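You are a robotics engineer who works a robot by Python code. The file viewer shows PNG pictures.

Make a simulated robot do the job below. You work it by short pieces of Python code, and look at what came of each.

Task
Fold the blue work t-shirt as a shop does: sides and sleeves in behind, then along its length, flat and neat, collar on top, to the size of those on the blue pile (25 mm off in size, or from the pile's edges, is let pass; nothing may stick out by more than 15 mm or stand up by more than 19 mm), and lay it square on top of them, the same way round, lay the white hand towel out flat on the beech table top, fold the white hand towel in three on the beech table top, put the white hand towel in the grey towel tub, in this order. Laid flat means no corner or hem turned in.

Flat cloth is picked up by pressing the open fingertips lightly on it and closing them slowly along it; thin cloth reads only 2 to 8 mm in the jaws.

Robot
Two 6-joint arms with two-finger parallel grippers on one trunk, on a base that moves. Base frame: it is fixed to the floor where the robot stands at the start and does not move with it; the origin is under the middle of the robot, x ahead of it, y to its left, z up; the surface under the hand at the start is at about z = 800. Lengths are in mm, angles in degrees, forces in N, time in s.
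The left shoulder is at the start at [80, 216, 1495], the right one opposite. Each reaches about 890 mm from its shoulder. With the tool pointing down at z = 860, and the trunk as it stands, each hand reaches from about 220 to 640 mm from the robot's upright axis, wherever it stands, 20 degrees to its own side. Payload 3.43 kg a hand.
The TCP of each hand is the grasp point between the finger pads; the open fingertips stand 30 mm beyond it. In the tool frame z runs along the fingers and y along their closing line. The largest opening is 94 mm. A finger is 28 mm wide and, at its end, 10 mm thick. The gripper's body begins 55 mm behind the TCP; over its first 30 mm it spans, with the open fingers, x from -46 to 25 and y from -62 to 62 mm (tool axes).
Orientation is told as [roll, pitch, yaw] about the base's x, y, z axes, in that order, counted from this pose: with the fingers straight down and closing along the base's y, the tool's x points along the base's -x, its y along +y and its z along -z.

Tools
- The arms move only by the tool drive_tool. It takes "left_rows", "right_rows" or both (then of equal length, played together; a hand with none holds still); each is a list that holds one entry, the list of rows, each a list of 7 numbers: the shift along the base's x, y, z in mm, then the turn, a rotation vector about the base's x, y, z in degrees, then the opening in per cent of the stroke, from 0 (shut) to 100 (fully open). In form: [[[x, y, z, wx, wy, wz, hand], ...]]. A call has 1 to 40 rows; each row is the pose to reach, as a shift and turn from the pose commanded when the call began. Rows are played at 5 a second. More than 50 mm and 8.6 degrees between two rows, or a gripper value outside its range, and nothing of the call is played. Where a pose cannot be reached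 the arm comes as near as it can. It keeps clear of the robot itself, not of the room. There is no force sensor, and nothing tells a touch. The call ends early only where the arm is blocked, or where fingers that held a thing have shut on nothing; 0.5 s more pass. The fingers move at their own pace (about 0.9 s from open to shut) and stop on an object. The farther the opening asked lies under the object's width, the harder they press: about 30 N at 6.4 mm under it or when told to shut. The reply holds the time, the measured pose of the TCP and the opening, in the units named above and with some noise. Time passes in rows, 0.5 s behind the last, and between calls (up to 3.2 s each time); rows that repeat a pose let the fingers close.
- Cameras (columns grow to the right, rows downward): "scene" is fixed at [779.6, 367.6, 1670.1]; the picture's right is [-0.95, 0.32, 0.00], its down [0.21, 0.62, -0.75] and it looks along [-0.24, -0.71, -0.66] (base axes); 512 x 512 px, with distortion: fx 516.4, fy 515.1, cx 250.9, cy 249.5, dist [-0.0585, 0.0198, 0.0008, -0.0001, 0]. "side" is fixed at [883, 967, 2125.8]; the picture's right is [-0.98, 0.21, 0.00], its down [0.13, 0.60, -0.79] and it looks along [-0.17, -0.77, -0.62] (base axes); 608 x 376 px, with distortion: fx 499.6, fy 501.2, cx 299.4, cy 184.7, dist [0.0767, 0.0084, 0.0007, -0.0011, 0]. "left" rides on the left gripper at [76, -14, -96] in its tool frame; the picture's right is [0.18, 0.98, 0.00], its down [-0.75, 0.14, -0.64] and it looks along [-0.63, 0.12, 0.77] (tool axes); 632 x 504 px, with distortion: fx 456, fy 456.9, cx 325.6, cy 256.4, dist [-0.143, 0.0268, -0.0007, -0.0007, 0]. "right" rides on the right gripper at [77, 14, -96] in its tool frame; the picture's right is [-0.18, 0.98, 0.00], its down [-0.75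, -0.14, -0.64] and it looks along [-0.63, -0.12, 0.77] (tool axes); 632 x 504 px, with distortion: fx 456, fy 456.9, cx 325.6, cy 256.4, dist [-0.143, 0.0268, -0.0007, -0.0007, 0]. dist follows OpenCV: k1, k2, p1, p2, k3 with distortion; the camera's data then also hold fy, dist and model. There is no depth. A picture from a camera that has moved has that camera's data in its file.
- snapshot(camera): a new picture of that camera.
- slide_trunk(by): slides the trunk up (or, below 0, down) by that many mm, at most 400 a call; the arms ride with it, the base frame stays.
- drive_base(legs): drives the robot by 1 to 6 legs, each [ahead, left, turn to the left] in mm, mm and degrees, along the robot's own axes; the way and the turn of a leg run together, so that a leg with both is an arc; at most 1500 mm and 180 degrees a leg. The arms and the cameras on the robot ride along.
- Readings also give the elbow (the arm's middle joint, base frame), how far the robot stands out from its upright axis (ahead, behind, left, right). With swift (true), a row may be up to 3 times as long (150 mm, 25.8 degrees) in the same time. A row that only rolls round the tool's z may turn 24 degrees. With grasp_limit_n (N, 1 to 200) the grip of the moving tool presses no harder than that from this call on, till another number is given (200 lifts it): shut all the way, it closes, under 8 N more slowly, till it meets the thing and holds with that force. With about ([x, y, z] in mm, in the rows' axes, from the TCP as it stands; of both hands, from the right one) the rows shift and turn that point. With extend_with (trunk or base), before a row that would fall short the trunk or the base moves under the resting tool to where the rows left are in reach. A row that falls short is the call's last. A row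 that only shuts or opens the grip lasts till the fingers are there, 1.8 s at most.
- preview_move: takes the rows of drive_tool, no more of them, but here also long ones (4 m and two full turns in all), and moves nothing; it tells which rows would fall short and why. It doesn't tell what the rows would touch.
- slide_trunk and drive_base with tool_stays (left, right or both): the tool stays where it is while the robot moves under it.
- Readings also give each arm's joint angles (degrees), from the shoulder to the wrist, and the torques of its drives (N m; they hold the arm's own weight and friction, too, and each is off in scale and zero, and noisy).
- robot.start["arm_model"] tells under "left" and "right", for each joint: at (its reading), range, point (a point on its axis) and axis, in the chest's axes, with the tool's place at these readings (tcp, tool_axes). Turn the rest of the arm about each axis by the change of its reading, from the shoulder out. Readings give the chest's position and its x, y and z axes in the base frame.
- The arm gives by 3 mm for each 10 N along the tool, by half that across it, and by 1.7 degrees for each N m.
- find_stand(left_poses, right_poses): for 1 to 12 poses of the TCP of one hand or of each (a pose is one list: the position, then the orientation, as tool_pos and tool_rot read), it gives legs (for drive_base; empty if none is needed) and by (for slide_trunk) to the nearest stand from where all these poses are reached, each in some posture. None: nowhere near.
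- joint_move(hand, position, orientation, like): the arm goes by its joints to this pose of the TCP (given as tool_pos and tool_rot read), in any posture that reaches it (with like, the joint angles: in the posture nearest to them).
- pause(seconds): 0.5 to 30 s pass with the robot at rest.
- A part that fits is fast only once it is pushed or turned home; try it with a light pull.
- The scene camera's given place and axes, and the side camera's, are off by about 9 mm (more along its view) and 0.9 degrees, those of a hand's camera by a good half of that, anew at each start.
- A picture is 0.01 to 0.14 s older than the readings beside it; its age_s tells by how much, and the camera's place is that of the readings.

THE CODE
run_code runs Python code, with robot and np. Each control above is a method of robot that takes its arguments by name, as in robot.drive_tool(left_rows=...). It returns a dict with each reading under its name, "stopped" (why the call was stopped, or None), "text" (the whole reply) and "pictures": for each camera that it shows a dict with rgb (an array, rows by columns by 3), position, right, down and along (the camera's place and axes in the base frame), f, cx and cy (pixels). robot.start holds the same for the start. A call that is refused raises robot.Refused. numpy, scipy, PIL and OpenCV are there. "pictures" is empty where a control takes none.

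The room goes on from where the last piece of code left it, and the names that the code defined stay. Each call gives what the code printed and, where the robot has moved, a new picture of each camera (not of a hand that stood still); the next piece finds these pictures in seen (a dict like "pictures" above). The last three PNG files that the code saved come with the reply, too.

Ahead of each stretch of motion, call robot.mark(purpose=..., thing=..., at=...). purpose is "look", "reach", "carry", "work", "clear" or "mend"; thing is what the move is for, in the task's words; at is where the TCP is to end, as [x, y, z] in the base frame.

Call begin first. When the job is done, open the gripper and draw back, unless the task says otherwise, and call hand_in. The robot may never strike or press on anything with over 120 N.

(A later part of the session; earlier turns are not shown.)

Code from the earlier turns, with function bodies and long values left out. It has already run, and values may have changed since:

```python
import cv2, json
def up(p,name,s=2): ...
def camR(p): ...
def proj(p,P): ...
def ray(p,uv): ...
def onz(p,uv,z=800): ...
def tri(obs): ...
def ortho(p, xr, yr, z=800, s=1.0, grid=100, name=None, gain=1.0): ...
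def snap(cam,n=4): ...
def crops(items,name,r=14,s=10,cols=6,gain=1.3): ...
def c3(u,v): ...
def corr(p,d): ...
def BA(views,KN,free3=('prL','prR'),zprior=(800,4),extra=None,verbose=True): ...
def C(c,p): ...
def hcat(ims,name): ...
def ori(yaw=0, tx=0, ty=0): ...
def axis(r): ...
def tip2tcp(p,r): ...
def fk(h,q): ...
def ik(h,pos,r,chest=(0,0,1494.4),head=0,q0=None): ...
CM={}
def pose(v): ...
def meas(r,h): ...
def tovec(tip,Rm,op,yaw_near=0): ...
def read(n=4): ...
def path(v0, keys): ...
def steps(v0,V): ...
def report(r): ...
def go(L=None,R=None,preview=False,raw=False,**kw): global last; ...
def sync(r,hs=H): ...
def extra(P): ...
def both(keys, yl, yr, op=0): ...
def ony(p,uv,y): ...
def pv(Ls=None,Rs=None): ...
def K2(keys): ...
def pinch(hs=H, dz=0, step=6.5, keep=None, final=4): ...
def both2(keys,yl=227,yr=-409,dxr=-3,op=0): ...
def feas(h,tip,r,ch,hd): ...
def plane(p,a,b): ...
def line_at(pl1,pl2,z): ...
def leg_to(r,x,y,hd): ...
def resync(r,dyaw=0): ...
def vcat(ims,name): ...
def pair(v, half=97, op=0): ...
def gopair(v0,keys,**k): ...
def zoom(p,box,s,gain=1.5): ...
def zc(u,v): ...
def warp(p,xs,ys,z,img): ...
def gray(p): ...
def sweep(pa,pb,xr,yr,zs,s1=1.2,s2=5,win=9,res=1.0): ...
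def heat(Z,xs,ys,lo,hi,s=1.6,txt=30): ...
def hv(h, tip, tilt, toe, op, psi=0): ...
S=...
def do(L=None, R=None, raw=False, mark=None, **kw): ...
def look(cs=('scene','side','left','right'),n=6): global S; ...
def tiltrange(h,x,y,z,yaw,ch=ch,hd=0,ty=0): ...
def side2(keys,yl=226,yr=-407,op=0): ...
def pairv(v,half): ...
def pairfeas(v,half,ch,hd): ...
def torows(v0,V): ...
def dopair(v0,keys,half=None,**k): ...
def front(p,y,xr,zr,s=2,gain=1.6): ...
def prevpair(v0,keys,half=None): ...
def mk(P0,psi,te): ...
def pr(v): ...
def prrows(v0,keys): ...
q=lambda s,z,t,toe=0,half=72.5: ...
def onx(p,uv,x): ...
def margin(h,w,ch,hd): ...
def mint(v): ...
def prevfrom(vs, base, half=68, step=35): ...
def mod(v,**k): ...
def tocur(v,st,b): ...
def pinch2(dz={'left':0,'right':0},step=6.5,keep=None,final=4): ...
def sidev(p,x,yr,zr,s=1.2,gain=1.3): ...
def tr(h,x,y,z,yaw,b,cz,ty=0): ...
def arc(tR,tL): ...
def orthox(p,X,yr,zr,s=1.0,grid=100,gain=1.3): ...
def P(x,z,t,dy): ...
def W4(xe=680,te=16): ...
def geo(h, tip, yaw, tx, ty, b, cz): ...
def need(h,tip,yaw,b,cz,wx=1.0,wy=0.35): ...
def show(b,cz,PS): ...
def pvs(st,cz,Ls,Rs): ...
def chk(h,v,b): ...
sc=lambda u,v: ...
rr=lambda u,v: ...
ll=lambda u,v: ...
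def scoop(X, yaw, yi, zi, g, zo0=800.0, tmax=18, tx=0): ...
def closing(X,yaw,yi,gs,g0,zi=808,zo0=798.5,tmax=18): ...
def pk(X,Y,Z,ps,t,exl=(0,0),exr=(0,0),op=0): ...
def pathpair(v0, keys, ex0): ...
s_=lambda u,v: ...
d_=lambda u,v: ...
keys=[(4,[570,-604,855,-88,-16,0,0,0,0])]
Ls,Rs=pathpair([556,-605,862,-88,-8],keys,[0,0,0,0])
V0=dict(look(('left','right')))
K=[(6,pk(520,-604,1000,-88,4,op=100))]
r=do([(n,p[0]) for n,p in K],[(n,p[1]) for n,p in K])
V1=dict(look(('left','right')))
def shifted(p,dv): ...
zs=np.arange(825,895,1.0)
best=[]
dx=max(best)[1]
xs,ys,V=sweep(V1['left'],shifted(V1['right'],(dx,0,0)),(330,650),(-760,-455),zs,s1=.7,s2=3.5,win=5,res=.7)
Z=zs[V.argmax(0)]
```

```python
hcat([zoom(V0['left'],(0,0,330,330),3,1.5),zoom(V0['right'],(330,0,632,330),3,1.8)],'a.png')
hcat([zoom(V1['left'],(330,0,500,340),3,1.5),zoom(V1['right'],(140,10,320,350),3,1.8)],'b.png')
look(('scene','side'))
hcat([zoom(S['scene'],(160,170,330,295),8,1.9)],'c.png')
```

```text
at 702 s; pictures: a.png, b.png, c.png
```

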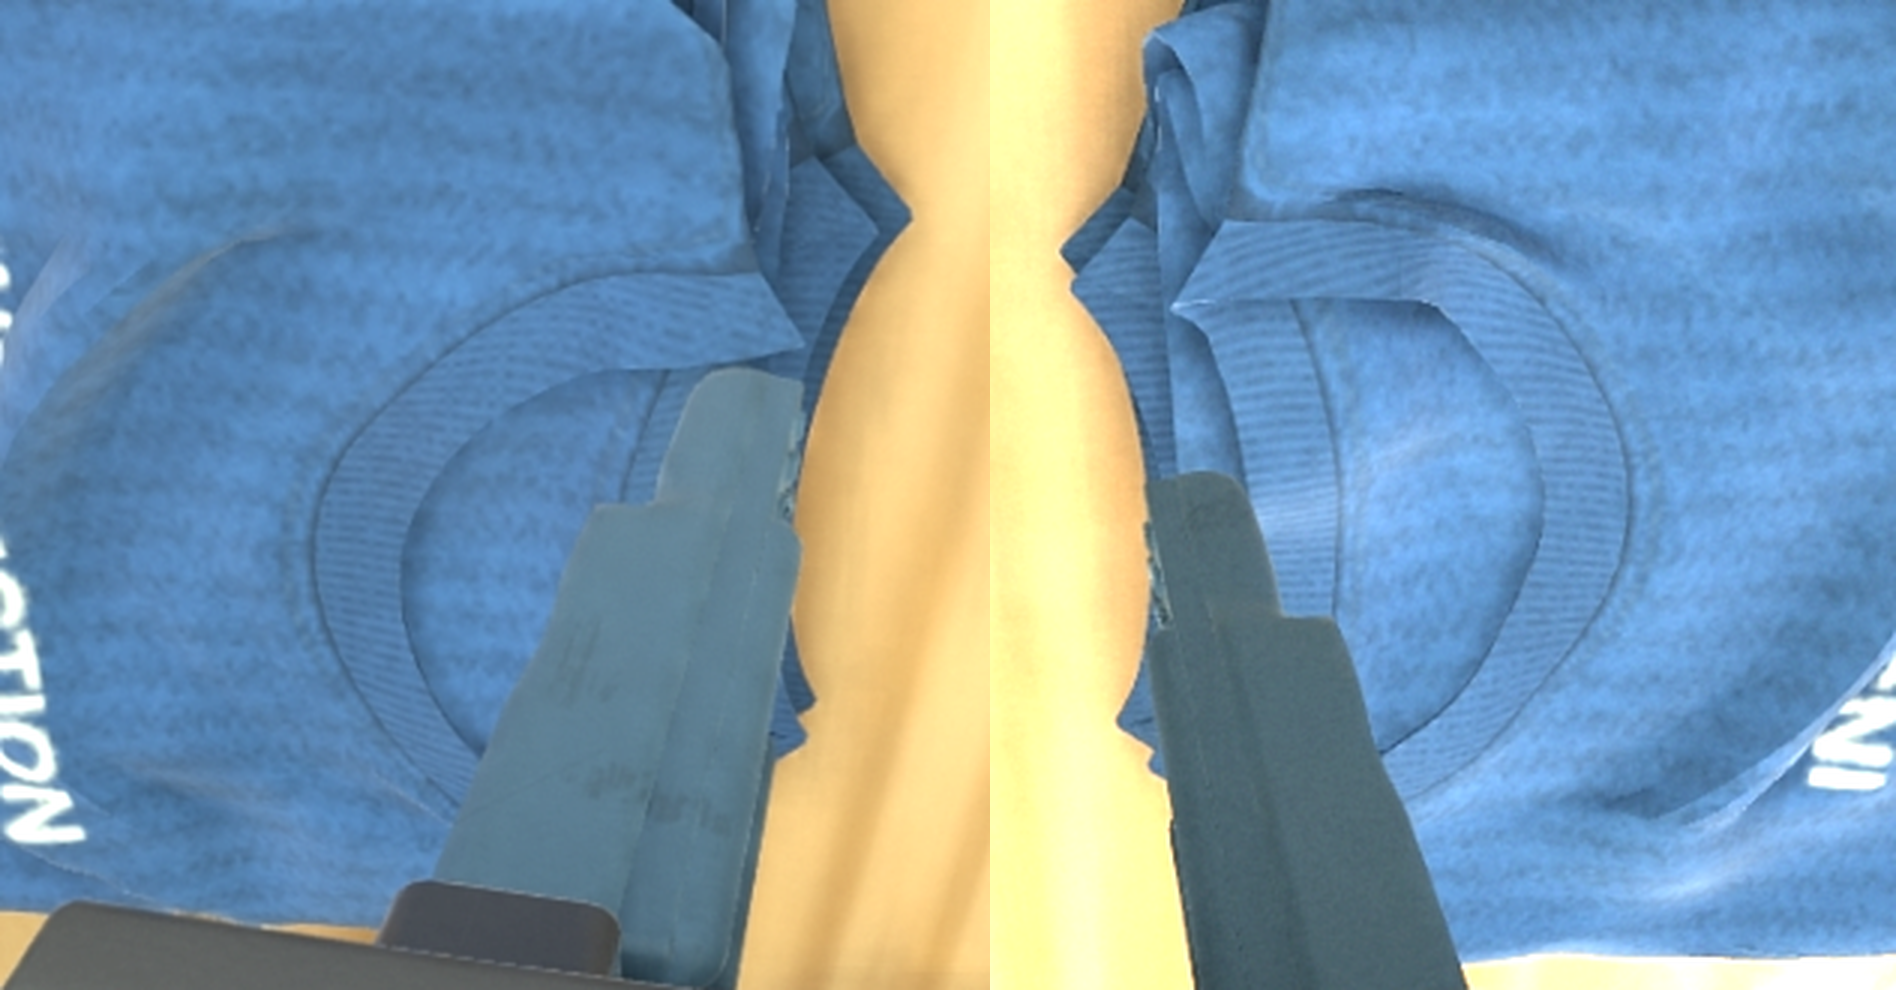

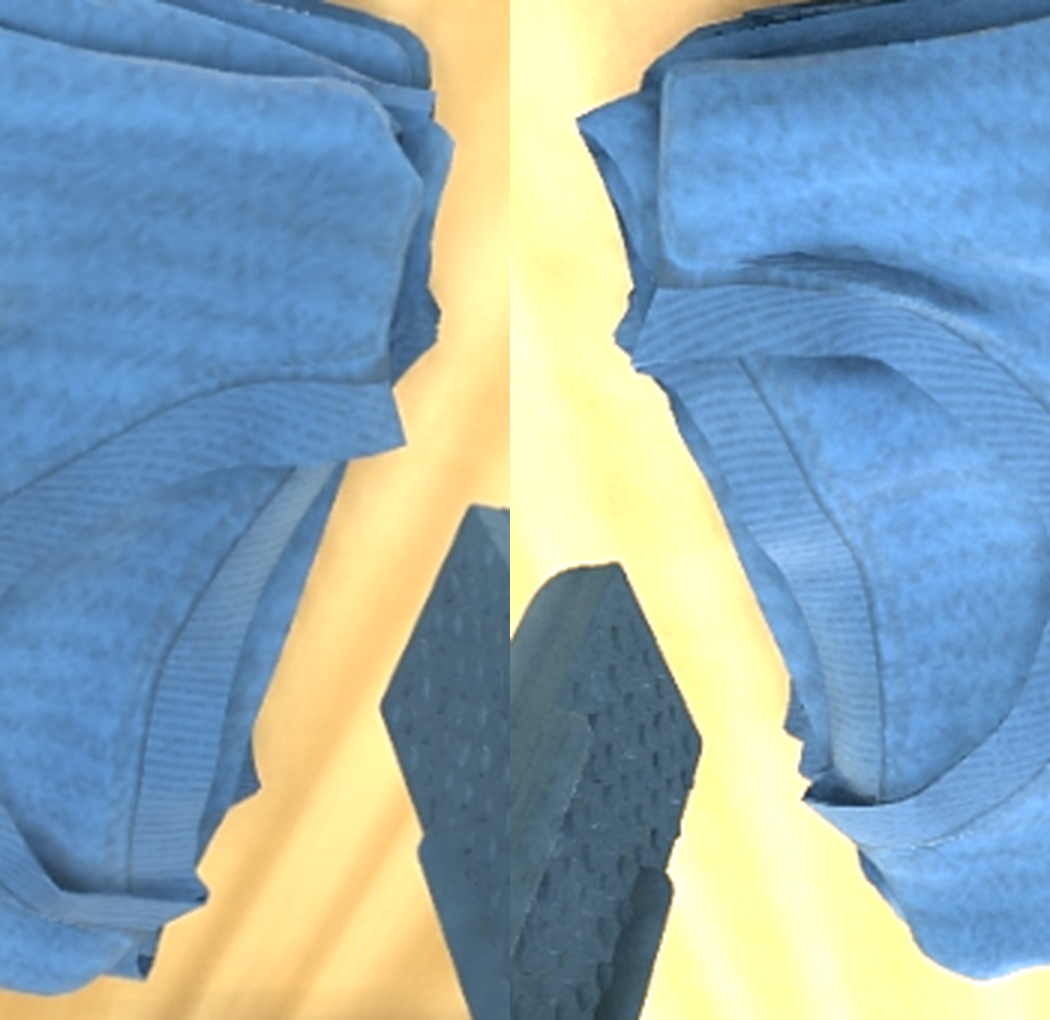

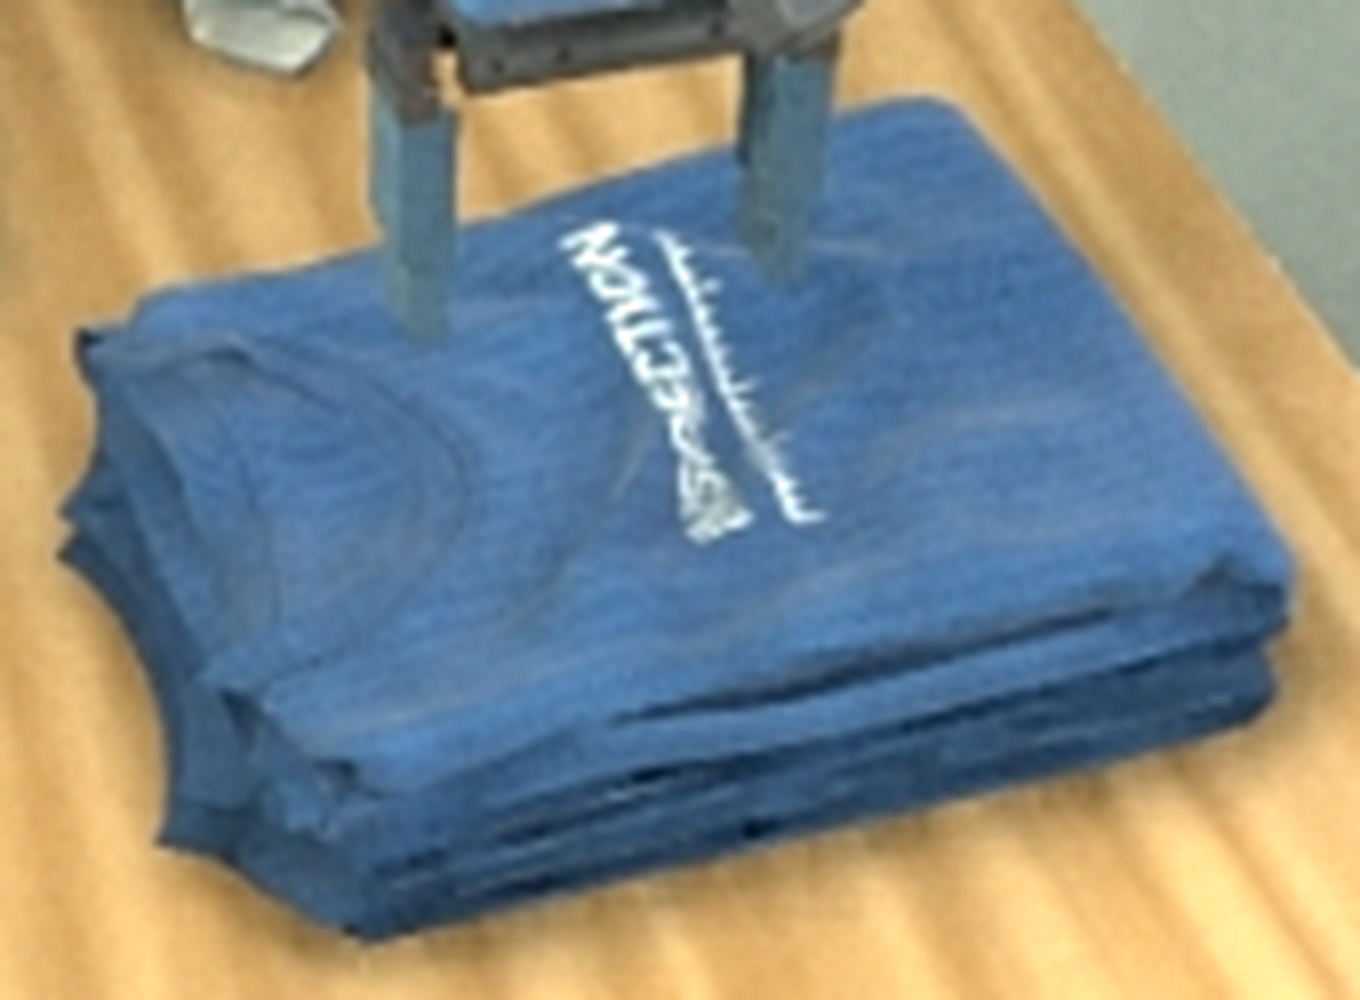

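```python
a0l=lambda u,v:(V0['left'],(u/3,v/3)); a0r=lambda u,v:(V0['right'],(330+(u-990)/3,v/3))
a1l=lambda u,v:(V1['left'],(330+u/3,v/3)); a1r=lambda u,v:(V1['right'],(140+(u-510)/3,10+v/3))
for nm,o in [('L neck tip',[a0l(803,346),a1l(404,446),a1r(805,797)]),('L rib seam',[a0l(758,273),a1l(392,385)]),('L shoulder kink',[a0l(725,50),a1l(419,183)]),
  ('R neck tip',[a0r(1173,305),a1r(635,367),a1l(207,895)]),('R rib seam',[a0r(1226,222),a1r(655,289)]),('R hem corner',[a0r(1148,38),a1r(578,119),a1l(146,978)]),
  ('pile L neck',[a0l(878,233),a1l(438,338)]),('pile L neck low',[a0l(912,215),a1l(440,315)]),('pile R neck',[a0r(1072,288),a1l(261,787)]),('collar low',[a0l(402,570),a0r(1543,500)])]:
    X,e=tri(o); print(nm,X.round(1),e)
# height map from same-camera pairs
for c_,yr in (('left',(-640,-455)),('right',(-760,-580))):
    xs,ys,V=sweep(V0[c_],V1[c_],(470,650),yr,zs,s1=.6,s2=3,win=4,res=.6)
    Z=zs[V.argmax(0)]; Z[V.max(0)<0.35]=np.nan
    globals()['h_'+c_]=heat(Z,xs,ys,835,885,s=2.4,txt=20)
hcat([h_left,h_right],'a.png')
```

```text
L neck tip [ 632.9 -544.8  849.4] [array([-1.7, -0.6]), array([-1.9, -1.1]), array([-2.9,  0.6])]
L rib seam [ 622.8 -529.1  855.3] [array([-0.1,  0.6]), array([ 0.1, -0.5])]
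L shoulder kink [ 611.1 -487.3  855.5] [array([ 0.1, -0.8]), array([-0.2,  0.7])]
R neck tip [ 629.5 -682.9  860.3] [array([-0.5,  1. ]), array([-1.2, -0.2]), array([-1.3, -0.3])]
R rib seam [ 617.9 -699.6  861.4] [array([0., 0.]), array([0., 0.])]
R hem corner [ 629.3 -732.9  848.4] [array([ 0.5, -0.9]), array([-1.3,  1. ]), array([-0.6, -0.4])]
pile L neck [ 647.1 -528.7  819.2] [array([-0. ,  0.2]), array([ 0. , -0.2])]
pile L neck low [ 655.6 -529.7  798.8] [array([ 0. , -0.1]), array([-0. ,  0.1])]
pile R neck [ 651.8 -674.1  820.6] [array([-1.4,  0.9]), array([-1.3,  0.1])]
collar low [ 546.6 -620.9  842.2] [array([-1.5,  0.1]), array([-1.6, -0. ])]
at 702 s; pictures: a.png
```

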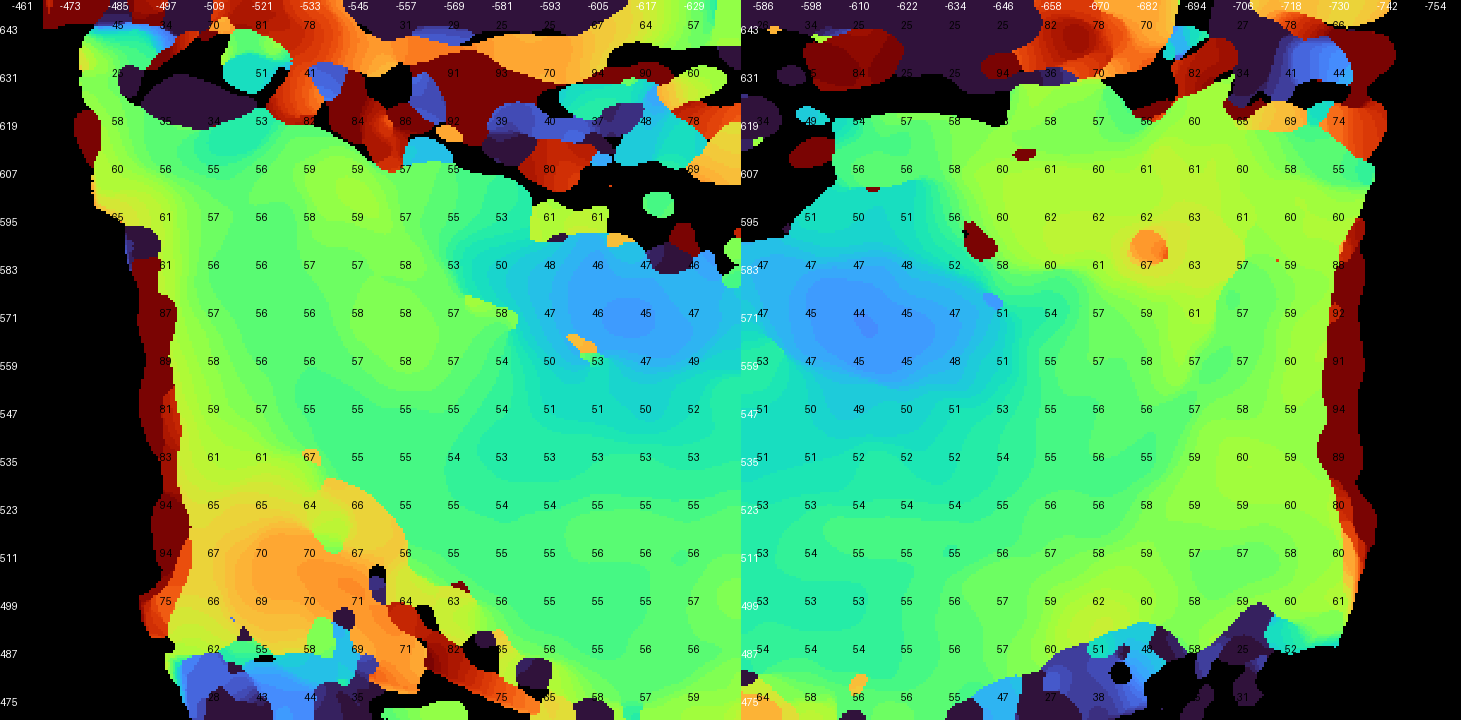

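```python
L=[(7,np.array([588,-514,880,-88,7,0,10.])),(11,np.array([592,-514,846,-88,7,0,0.]))]
R=[(7,np.array([590,-708,880,92,7,0,10.])),(11,np.array([594,-708,846,92,7,0,0.]))]
r=do(L,R,mark=('work','blue work t-shirt (smooth the top half)',[606,-708,876]))
if r is not None:
    B0=dict(look())
```

```text
rows 11 {'left': array([27.2,  0.6]), 'right': array([26.5,  0.6])}
every row is in reach
t 704.6 stopped None chest [-10.0, -624.6, 1458.6] base [-8.5, -620.0, 1.7]
left is [ 591.3 -514.4  849.   -87.9    7.3   -0.1    0. ] err [-0.7 -0.4  3.   0.1  0.3 -0.1] 
   q [-14.0, 27.1, 0.0, 56.7, -1.5, -76.7, -75.5] tq [-1.72, 18.28, 1.14, 6.01, 0.0, 0.14, 0.12]
right is [ 592.7 -708.   848.8   92.     7.    -0.2    0. ] err [-1.3  0.   2.8  0.   0.  -0.2] 
   q [-13.1, 25.8, 0.0, 58.7, -2.0, -77.9, -76.7] tq [0.22, 18.95, 0.31, 4.44, -0.18, 0.29, -0.13]
at 705 s; pictures: scene, right, left, side
```

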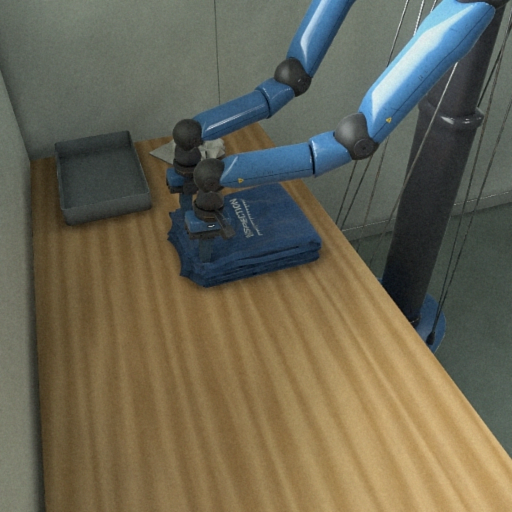

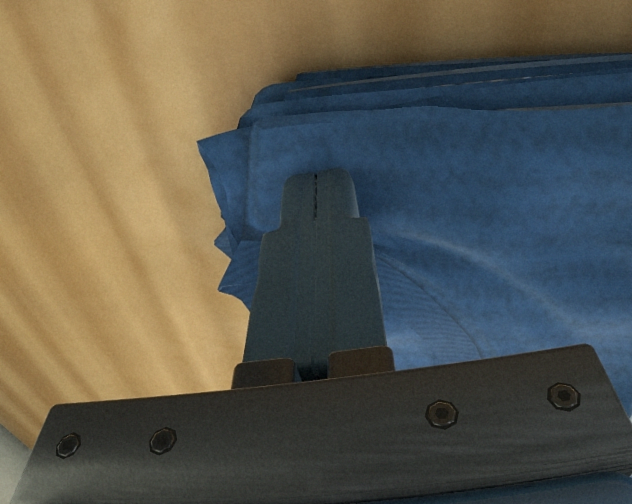

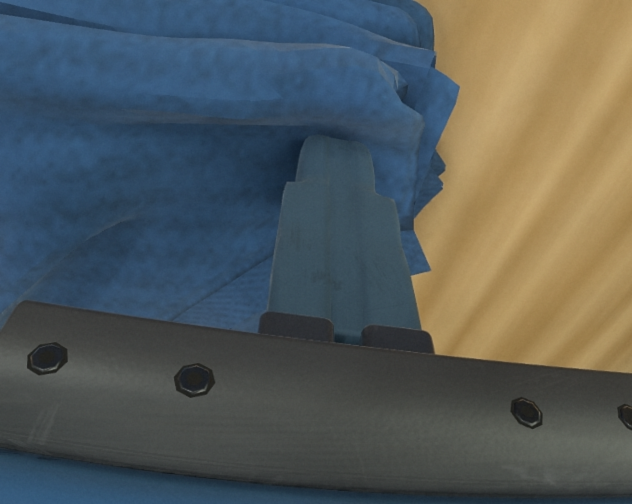

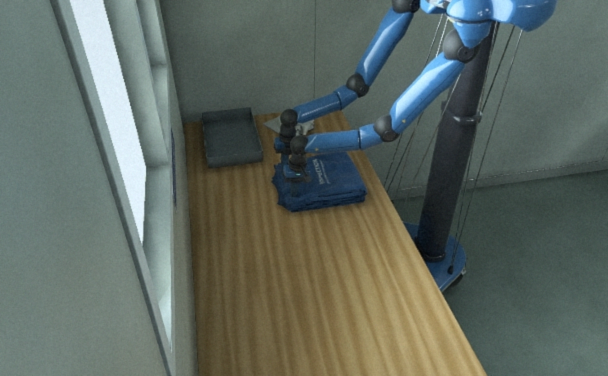

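```python
cl,cr=CM['left'].copy(),CM['right'].copy()
r=do([(1,mod(cl,z=849)),(5,mod(cl,z=849,dx=10))],[(1,mod(cr,z=848.8)),(5,mod(cr,z=848.8,dx=10))])
B1=dict(look())
def cmp(A,B,name='a.png'):
    hcat([ortho(A['left'],(480,670),(-600,-455),z=850,s=2.6,grid=20,gain=1.5),ortho(B['left'],(480,670),(-600,-455),z=850,s=2.6,grid=20,gain=1.5),
          ortho(A['right'],(480,670),(-760,-615),z=850,s=2.6,grid=20,gain=1.8),ortho(B['right'],(480,670),(-760,-615),z=850,s=2.6,grid=20,gain=1.8)],name)
    hcat([zoom(A['scene'],(205,170,330,285),6,1.9),zoom(B['scene'],(205,170,330,285),6,1.9)],'b.png')
cmp(B0,B1)
```

```text
rows 5 {'left': array([3.4, 0. ]), 'right': array([3.4, 0. ])}
every row is in reach
t 706.5 stopped None chest [-9.0, -624.6, 1458.5] base [-8.4, -620.0, 1.7]
left is [ 601.9 -514.1  849.8  -87.9    7.1   -0.1    0. ] err [-0.1 -0.1  0.8  0.1  0.1 -0.1] 
   q [-13.7, 29.3, 0.0, 53.3, -1.4, -75.6, -75.7] tq [-1.93, 20.53, 1.08, 6.28, -0.07, 0.29, 0.14]
right is [ 602.7 -708.2  849.9   92.     6.9   -0.2    0. ] err [-1.3 -0.2  1.1  0.  -0.1 -0.2] 
   q [-12.8, 27.8, 0.0, 55.9, -2.0, -77.0, -77.0] tq [-0.64, 21.31, 0.35, 5.49, -0.06, 0.3, -0.09]
at 707 s; pictures: scene, right, left, side, a.png, b.png
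```

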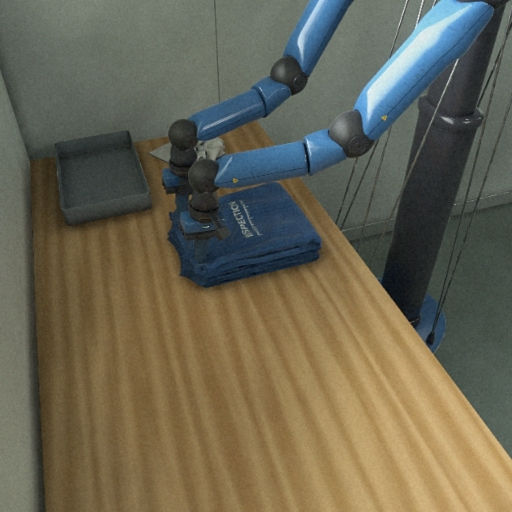

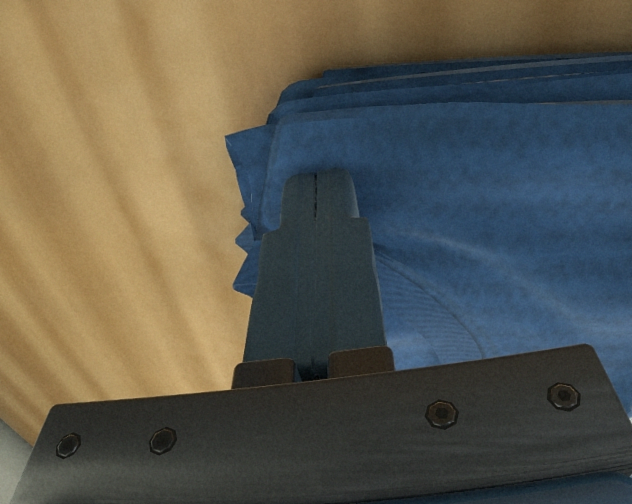

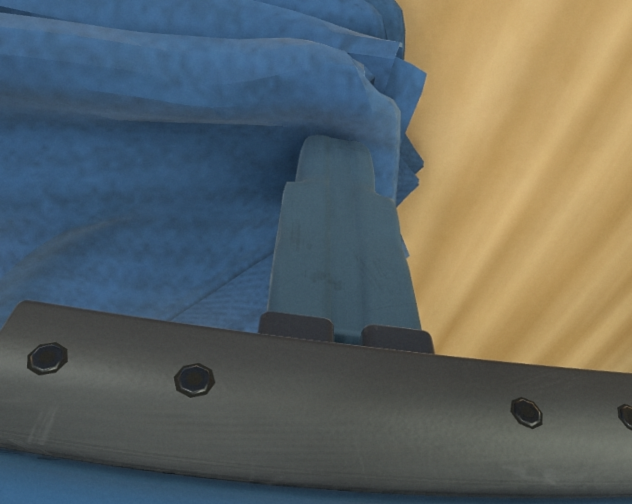

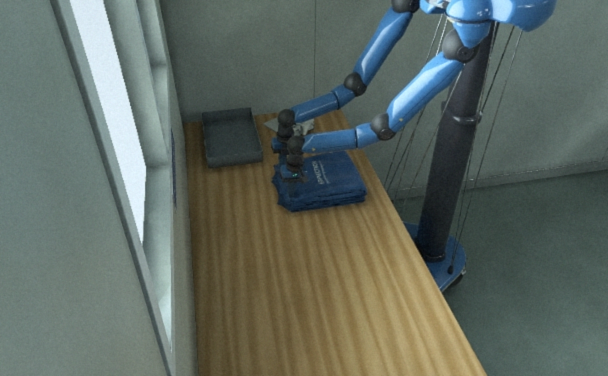

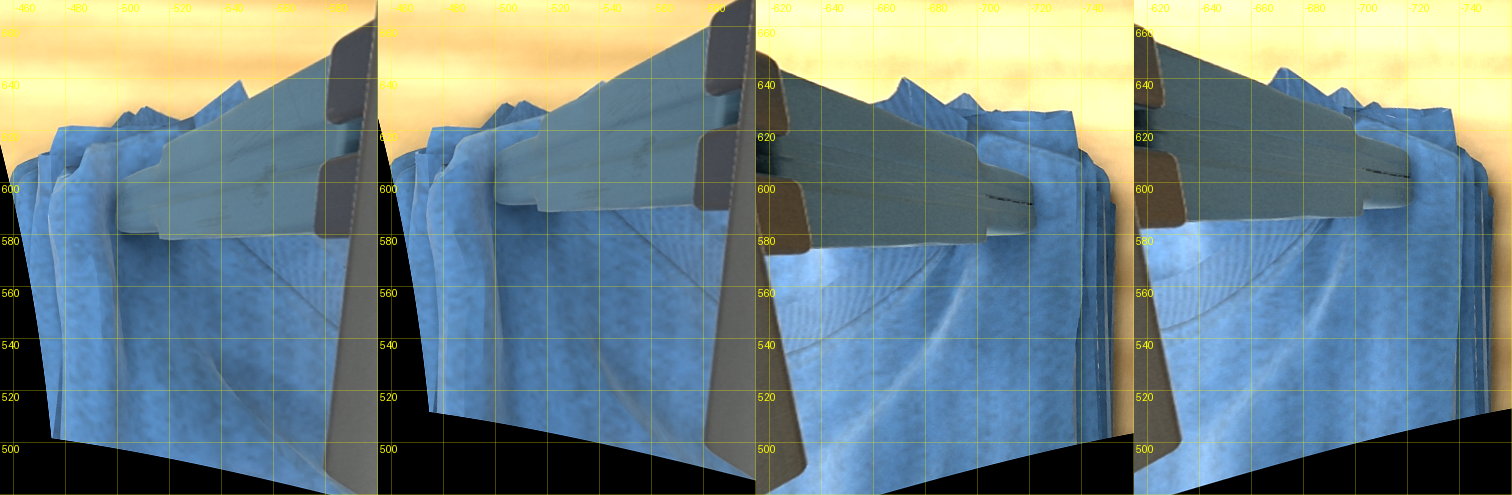

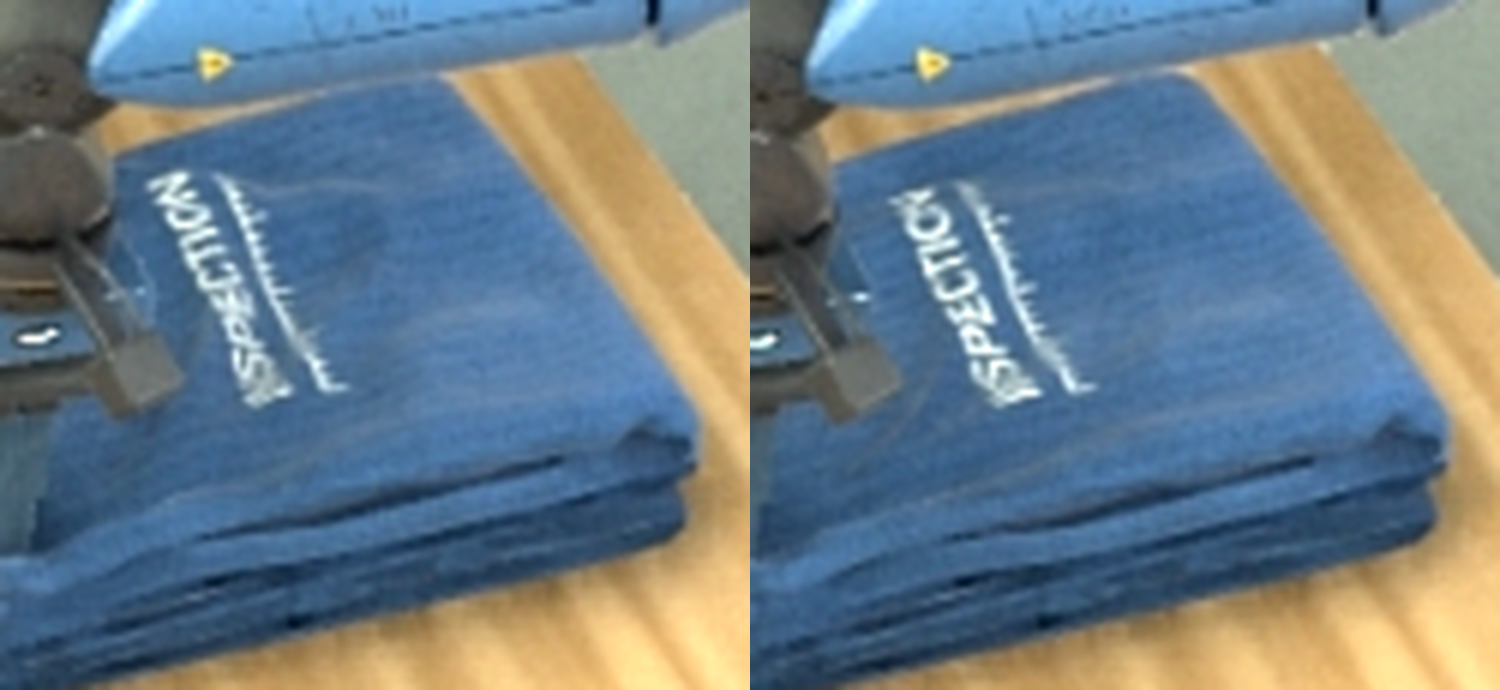

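```python
cl,cr=CM['left'].copy(),CM['right'].copy()
r=do([(4,mod(cl,dx=9,dy=1,tx=8))],[(4,mod(cr,dx=10,dy=-1,tx=8))])
B2=dict(look()); cmp(B1,B2)
```

```text
rows 4 {'left': array([2.9, 0.3]), 'right': array([3.3, 0.3])}
every row is in reach
t 707.7 stopped None chest [-8.8, -624.7, 1458.4] base [-8.4, -620.0, 1.7]
left is [ 610.6 -513.8  849.9  -87.9    8.     0.1    0. ] err [-0.4 -0.8  0.9  0.1  0.   0.1] 
   q [-13.7, 30.5, 0.0, 51.2, -1.8, -73.9, -75.6] tq [-1.23, 20.49, 1.06, 6.71, -0.09, 0.28, 0.08]
right is [ 612.5 -709.4  849.7   92.     7.9   -0.     0. ] err [-1.5 -0.4  0.9  0.  -0.1 -0. ] 
   q [-12.5, 29.0, 0.0, 53.8, -2.1, -75.1, -77.3] tq [-0.35, 21.87, 0.29, 5.53, -0.17, 0.18, -0.08]
at 708 s; pictures: scene, right, left, side, a.png, b.png
```

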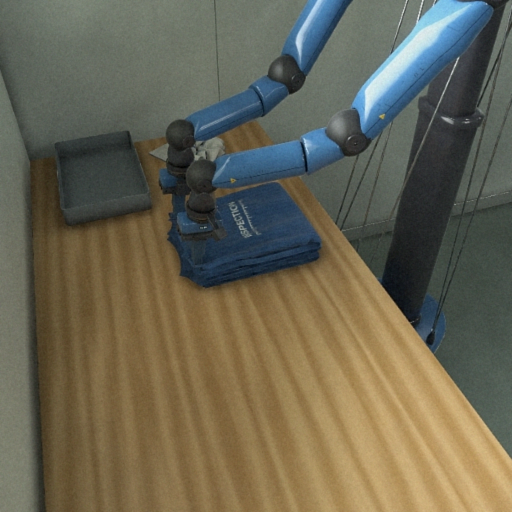

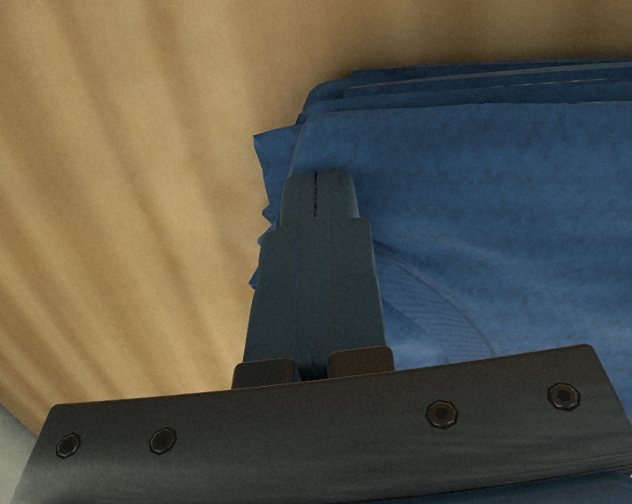

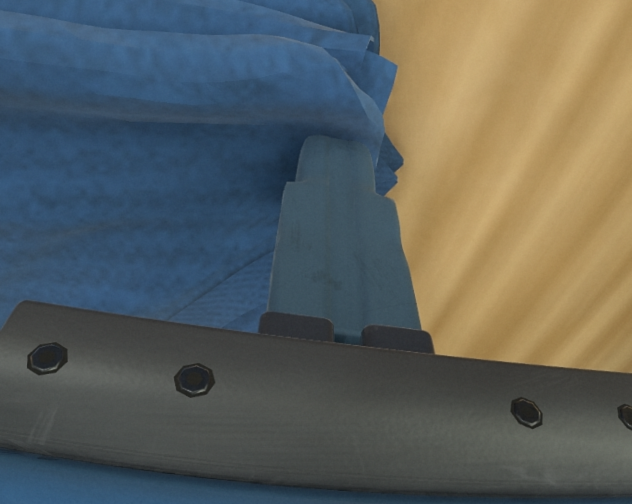

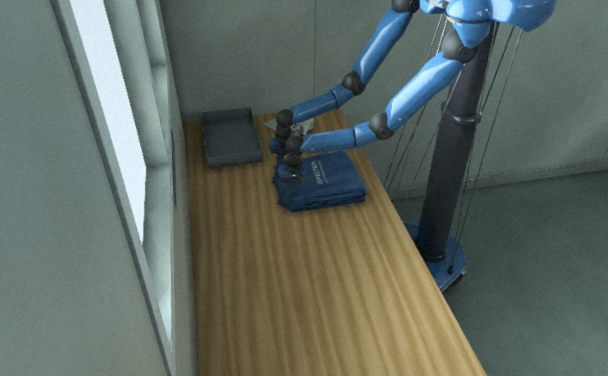

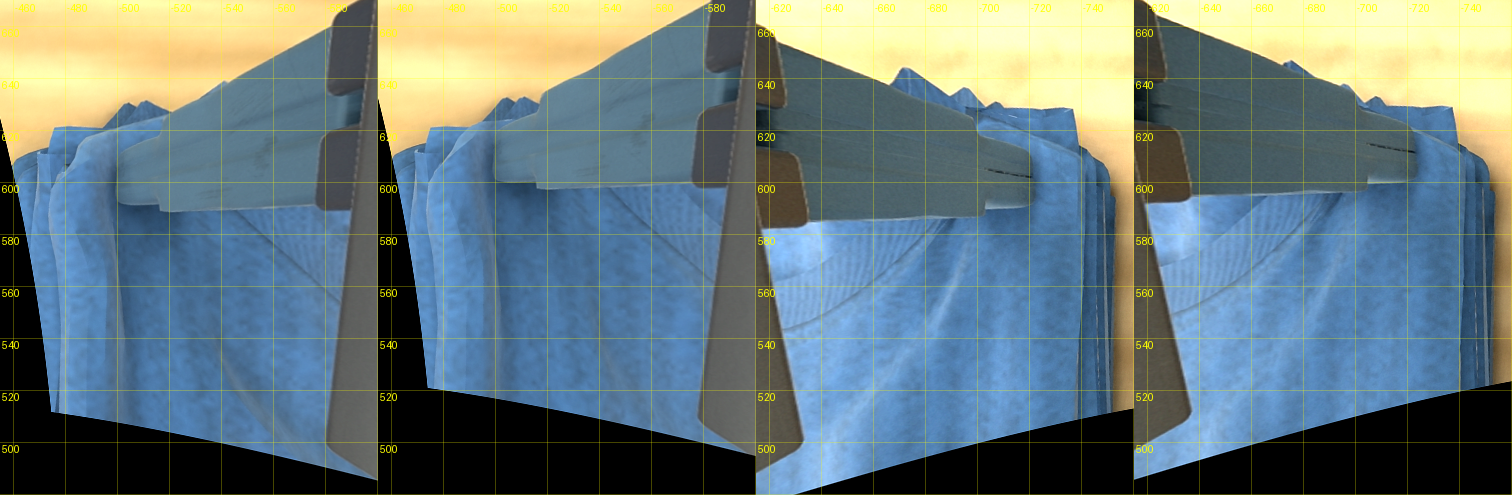

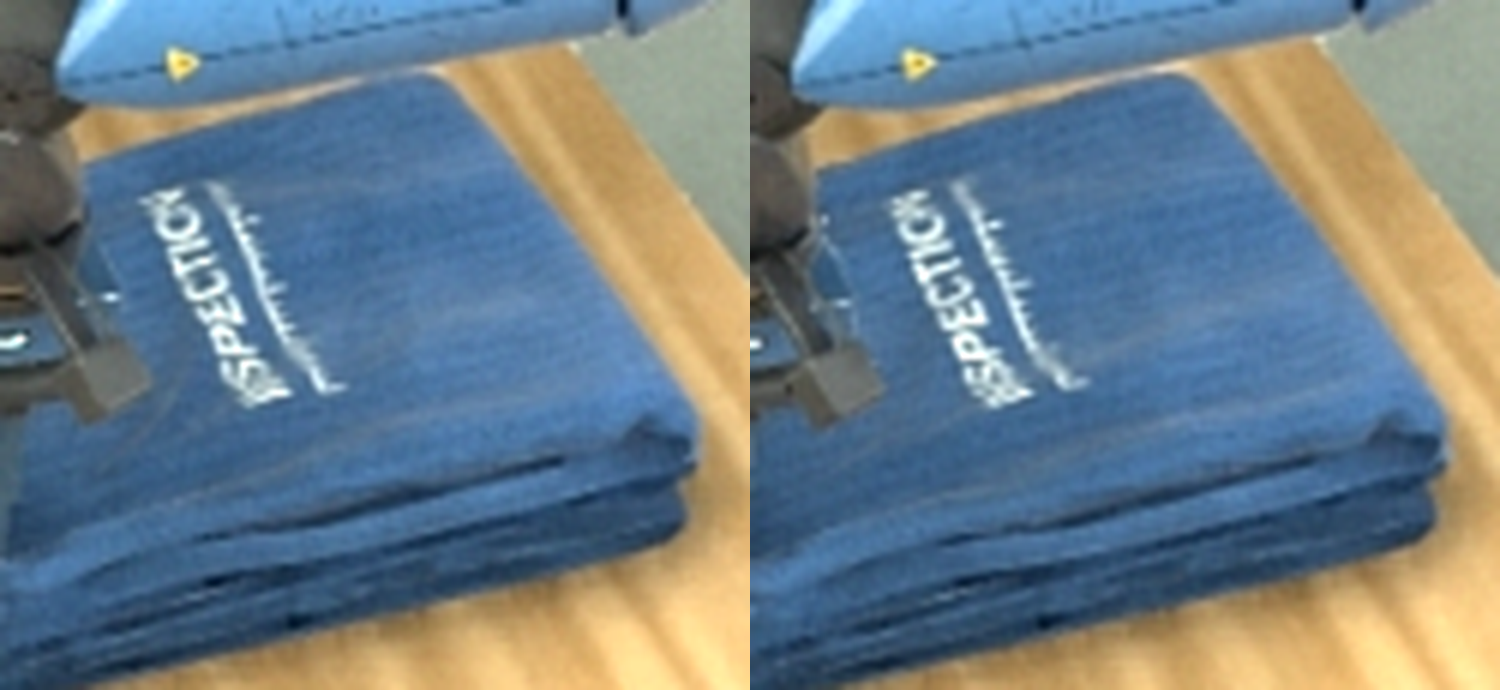

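```python
robot.mark(purpose='clear',thing='blue work t-shirt',at=[380,-715,1000])
cl,cr=CM['left'].copy(),CM['right'].copy()
VV=[]
L=[(2,mod(cl,z=872)),(8,np.array([575,-498,975,-88,3,0,100.]))]; R=[(2,mod(cr,z=872)),(8,np.array([582,-712,975,92,3,0,100.]))]
if do(L,R) is not None:
    VV.append(dict(look(('left','right'))))
    for X,t in ((478,5),(380,12)):
        if do([(4,np.array([X,-500,975,-88,t,0,100.]))],[(4,np.array([X+7,-715,975,92,t,0,100.]))]) is None: break
        VV.append(dict(look(('left','right'))))
print(len(VV))
```

```text
rows 8 {'left': array([24.6,  1.2]), 'right': array([24.1,  1.2])}
every row is in reach
t 709.8 stopped None chest [-8.2, -624.6, 1458.4] base [-8.4, -620.0, 1.7]
left is [ 575.4 -498.1  974.4  -87.9    3.2    0.3   93.8] err [ 0.4 -0.1 -0.6  0.1  0.2  0.3] 
   q [-12.4, 26.0, 0.0, 81.5, -0.9, -104.4, -77.6] tq [-1.87, 20.34, 1.06, 6.48, -0.03, 0.04, 0.15]
right is [ 581.1 -711.8  975.    92.1    3.4    0.    94. ] err [-0.9  0.2 -0.   0.1  0.4  0. ] 
   q [-12.6, 25.7, 0.0, 82.0, -0.8, -104.5, -77.9] tq [-0.57, 22.29, 0.32, 5.16, -0.08, 0.09, -0.08]
rows 4 {'left': array([33.7,  0.7]), 'right': array([33.7,  0.7])}
every row is in reach
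t 711.7 stopped None chest [-7.8, -624.6, 1458.4] base [-8.4, -620.0, 1.7]
left is [ 478.  -500.5  975.7  -88.2    5.1    0.3   93.8] err [-0.  -0.5  0.7 -0.2  0.1  0.3] 
   q [-15.5, 10.1, 0.0, 105.1, -1.5, -110.3, -75.1] tq [-1.45, 15.23, 1.05, 6.66, 0.03, -0.07, 0.06]
right is [ 484.5 -715.6  975.4   92.     5.1   -0.    94. ] err [-0.5 -0.6  0.4  0.   0.1 -0. ] 
   q [-15.8, 10.2, 0.0, 105.0, -1.7, -110.3, -75.1] tq [-0.36, 16.1, 0.08, 5.12, -0.09, 0.03, -0.11]
rows 4 {'left': array([34.9,  2.4]), 'right': array([34.9,  2.4])}
every row is in reach
t 713.0 stopped None chest [-7.7, -624.7, 1458.5] base [-8.4, -620.0, 1.7]
left is [ 379.7 -500.8  976.2  -88.1   12.2    0.3   93.8] err [-0.3 -0.8  1.2 -0.1  0.2  0.3] 
   q [-21.7, -8.6, 0.0, 125.7, -4.5, -105.6, -70.0] tq [-1.29, 8.99, 1.12, 6.4, 0.03, 0.07, 0.08]
right is [ 386.8 -715.7  975.6   92.    12.     0.    94. ] err [-0.2 -0.7  0.6  0.   0.   0. ] 
   q [-23.4, -8.0, 0.0, 125.0, -5.4, -106.0, -68.8] tq [-0.1, 8.61, 0.41, 5.38, -0.02, 0.08, -0.16]
3
at 713 s; pictures: scene, right, left, side
```

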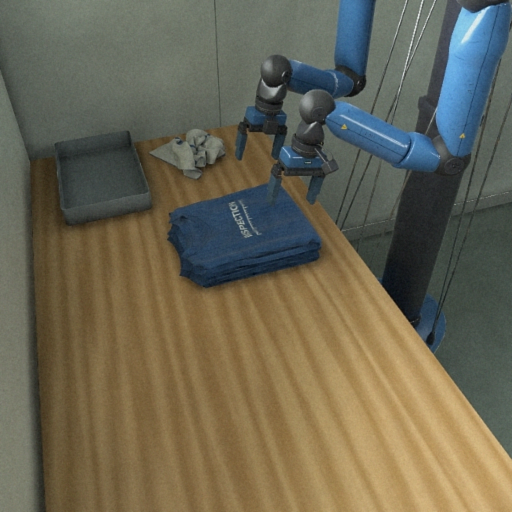

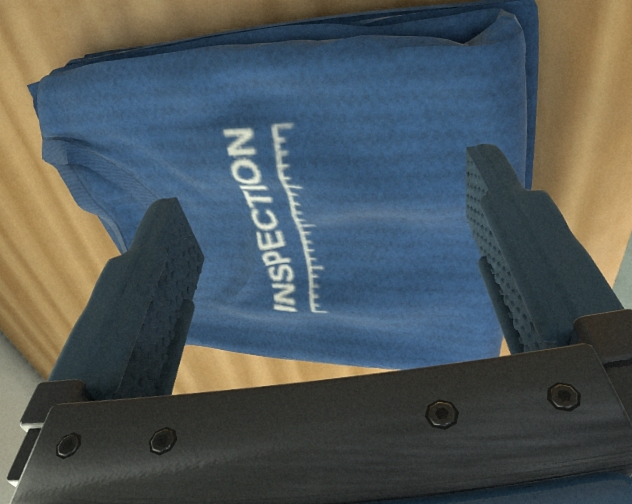

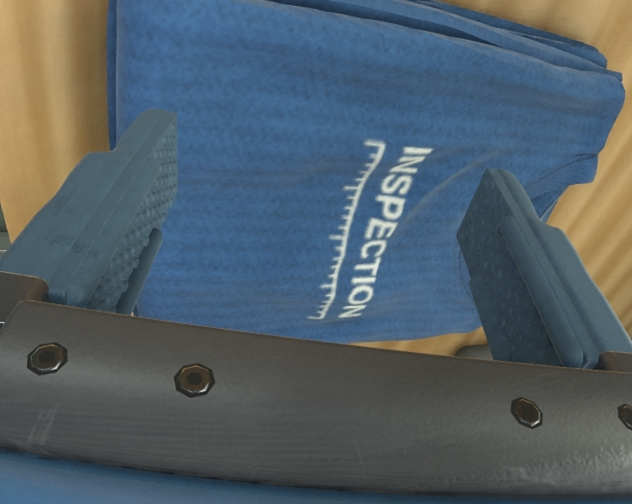

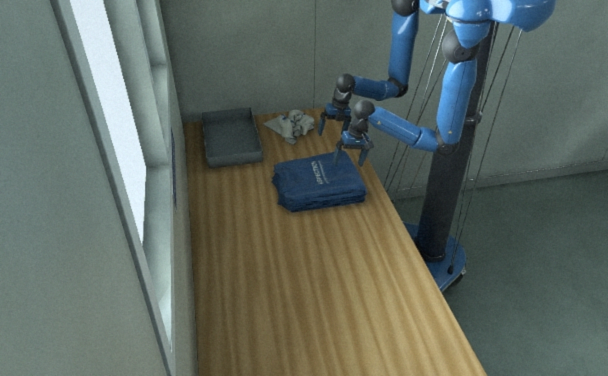

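```python
def gmask(c_):
    m=np.ones((504,632),np.uint8)
    if c_=='left':
        polys=[[(0,265),(40,225),(82,148),(108,145),(145,102),(182,105),(182,205),(168,265),(140,312),(0,300)],[(450,225),(484,162),(515,168),(545,218),(570,225),(632,335),(632,375),(490,365)],[(0,293),(632,365),(632,504),(0,504)]]
    else:
        polys=[[(10,385),(50,370),(98,255),(128,245),(150,195),(183,192),(210,255),(180,400),(10,420)],[(460,140),(505,140),(530,182),(555,187),(632,300),(632,345),(505,360),(460,230)],[(0,403),(632,333),(632,504),(0,504)]]
    for p in polys: cv2.fillPoly(m,[np.array(p,np.int32)],0)
    return m
def mv(views,pairs,xr,yr,zs,s1=.6,s2=3,win=4,res=.7):
    xs=np.arange(xr[1],xr[0],-res); ys=np.arange(yr[1],yr[0],-res)
    gs=[np.where(m>0,gray(p),np.nan).astype(np.float32) for p,m in views]; G=lambda a,s:cv2.GaussianBlur(a,(0,0),s/res); out=[]
    for z in zs:
        F=[];Mk=[]
        for (p,m),g in zip(views,gs):
            a=warp(p,xs,ys,z,g); ok=(~np.isnan(a)).astype(np.float32); a=np.nan_to_num(a)
            f=G(a,s1)/(G(ok,s1)+1e-6)-G(a,s2)/(G(ok,s2)+1e-6); F.append(np.tanh(f/.02)*ok); Mk.append(ok)
        num=0;den=0
        for i,j in pairs:
            w=Mk[i]*Mk[j]; n=G(F[i]*F[j],win)/np.sqrt(G(F[i]**2*w,win)*G(F[j]**2*w,win)+1e-9); ww=(G(w,win)>.8)
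            num=num+n*ww; den=den+ww
        out.append(num/(den+0.3))
    return xs,ys,np.array(out)
views=[(v['left'],gmask('left')) for v in VV]+[(shifted(v['right'],(1.8,0,0)),gmask('right')) for v in VV]
xs,ys,V=mv(views,[(0,1),(1,2),(3,4),(4,5),(0,3),(1,4),(2,5)],(280,660),(-760,-455),np.arange(828,886,1.0))
Z=np.arange(828,886,1.0)[V.argmax(0)]; Z[V.max(0)<0.25]=np.nan
heat(Z,xs,ys,835,885,s=2.0,txt=22).save('a.png'); ZS=(xs,ys,Z)
hcat([ortho(VV[0]['left'],(440,680),(-770,-440),z=855,s=2.2,grid=50,gain=1.4),ortho(VV[0]['right'],(440,680),(-770,-440),z=855,s=2.2,grid=50,gain=1.6)],'b.png')
hcat([ortho(VV[2]['left'],(260,520),(-770,-440),z=850,s=2.2,grid=50,gain=1.4),ortho(VV[2]['right'],(260,520),(-770,-440),z=850,s=2.2,grid=50,gain=1.6)],'c.png')
```

```text
at 713 s; pictures: a.png, b.png, c.png
```

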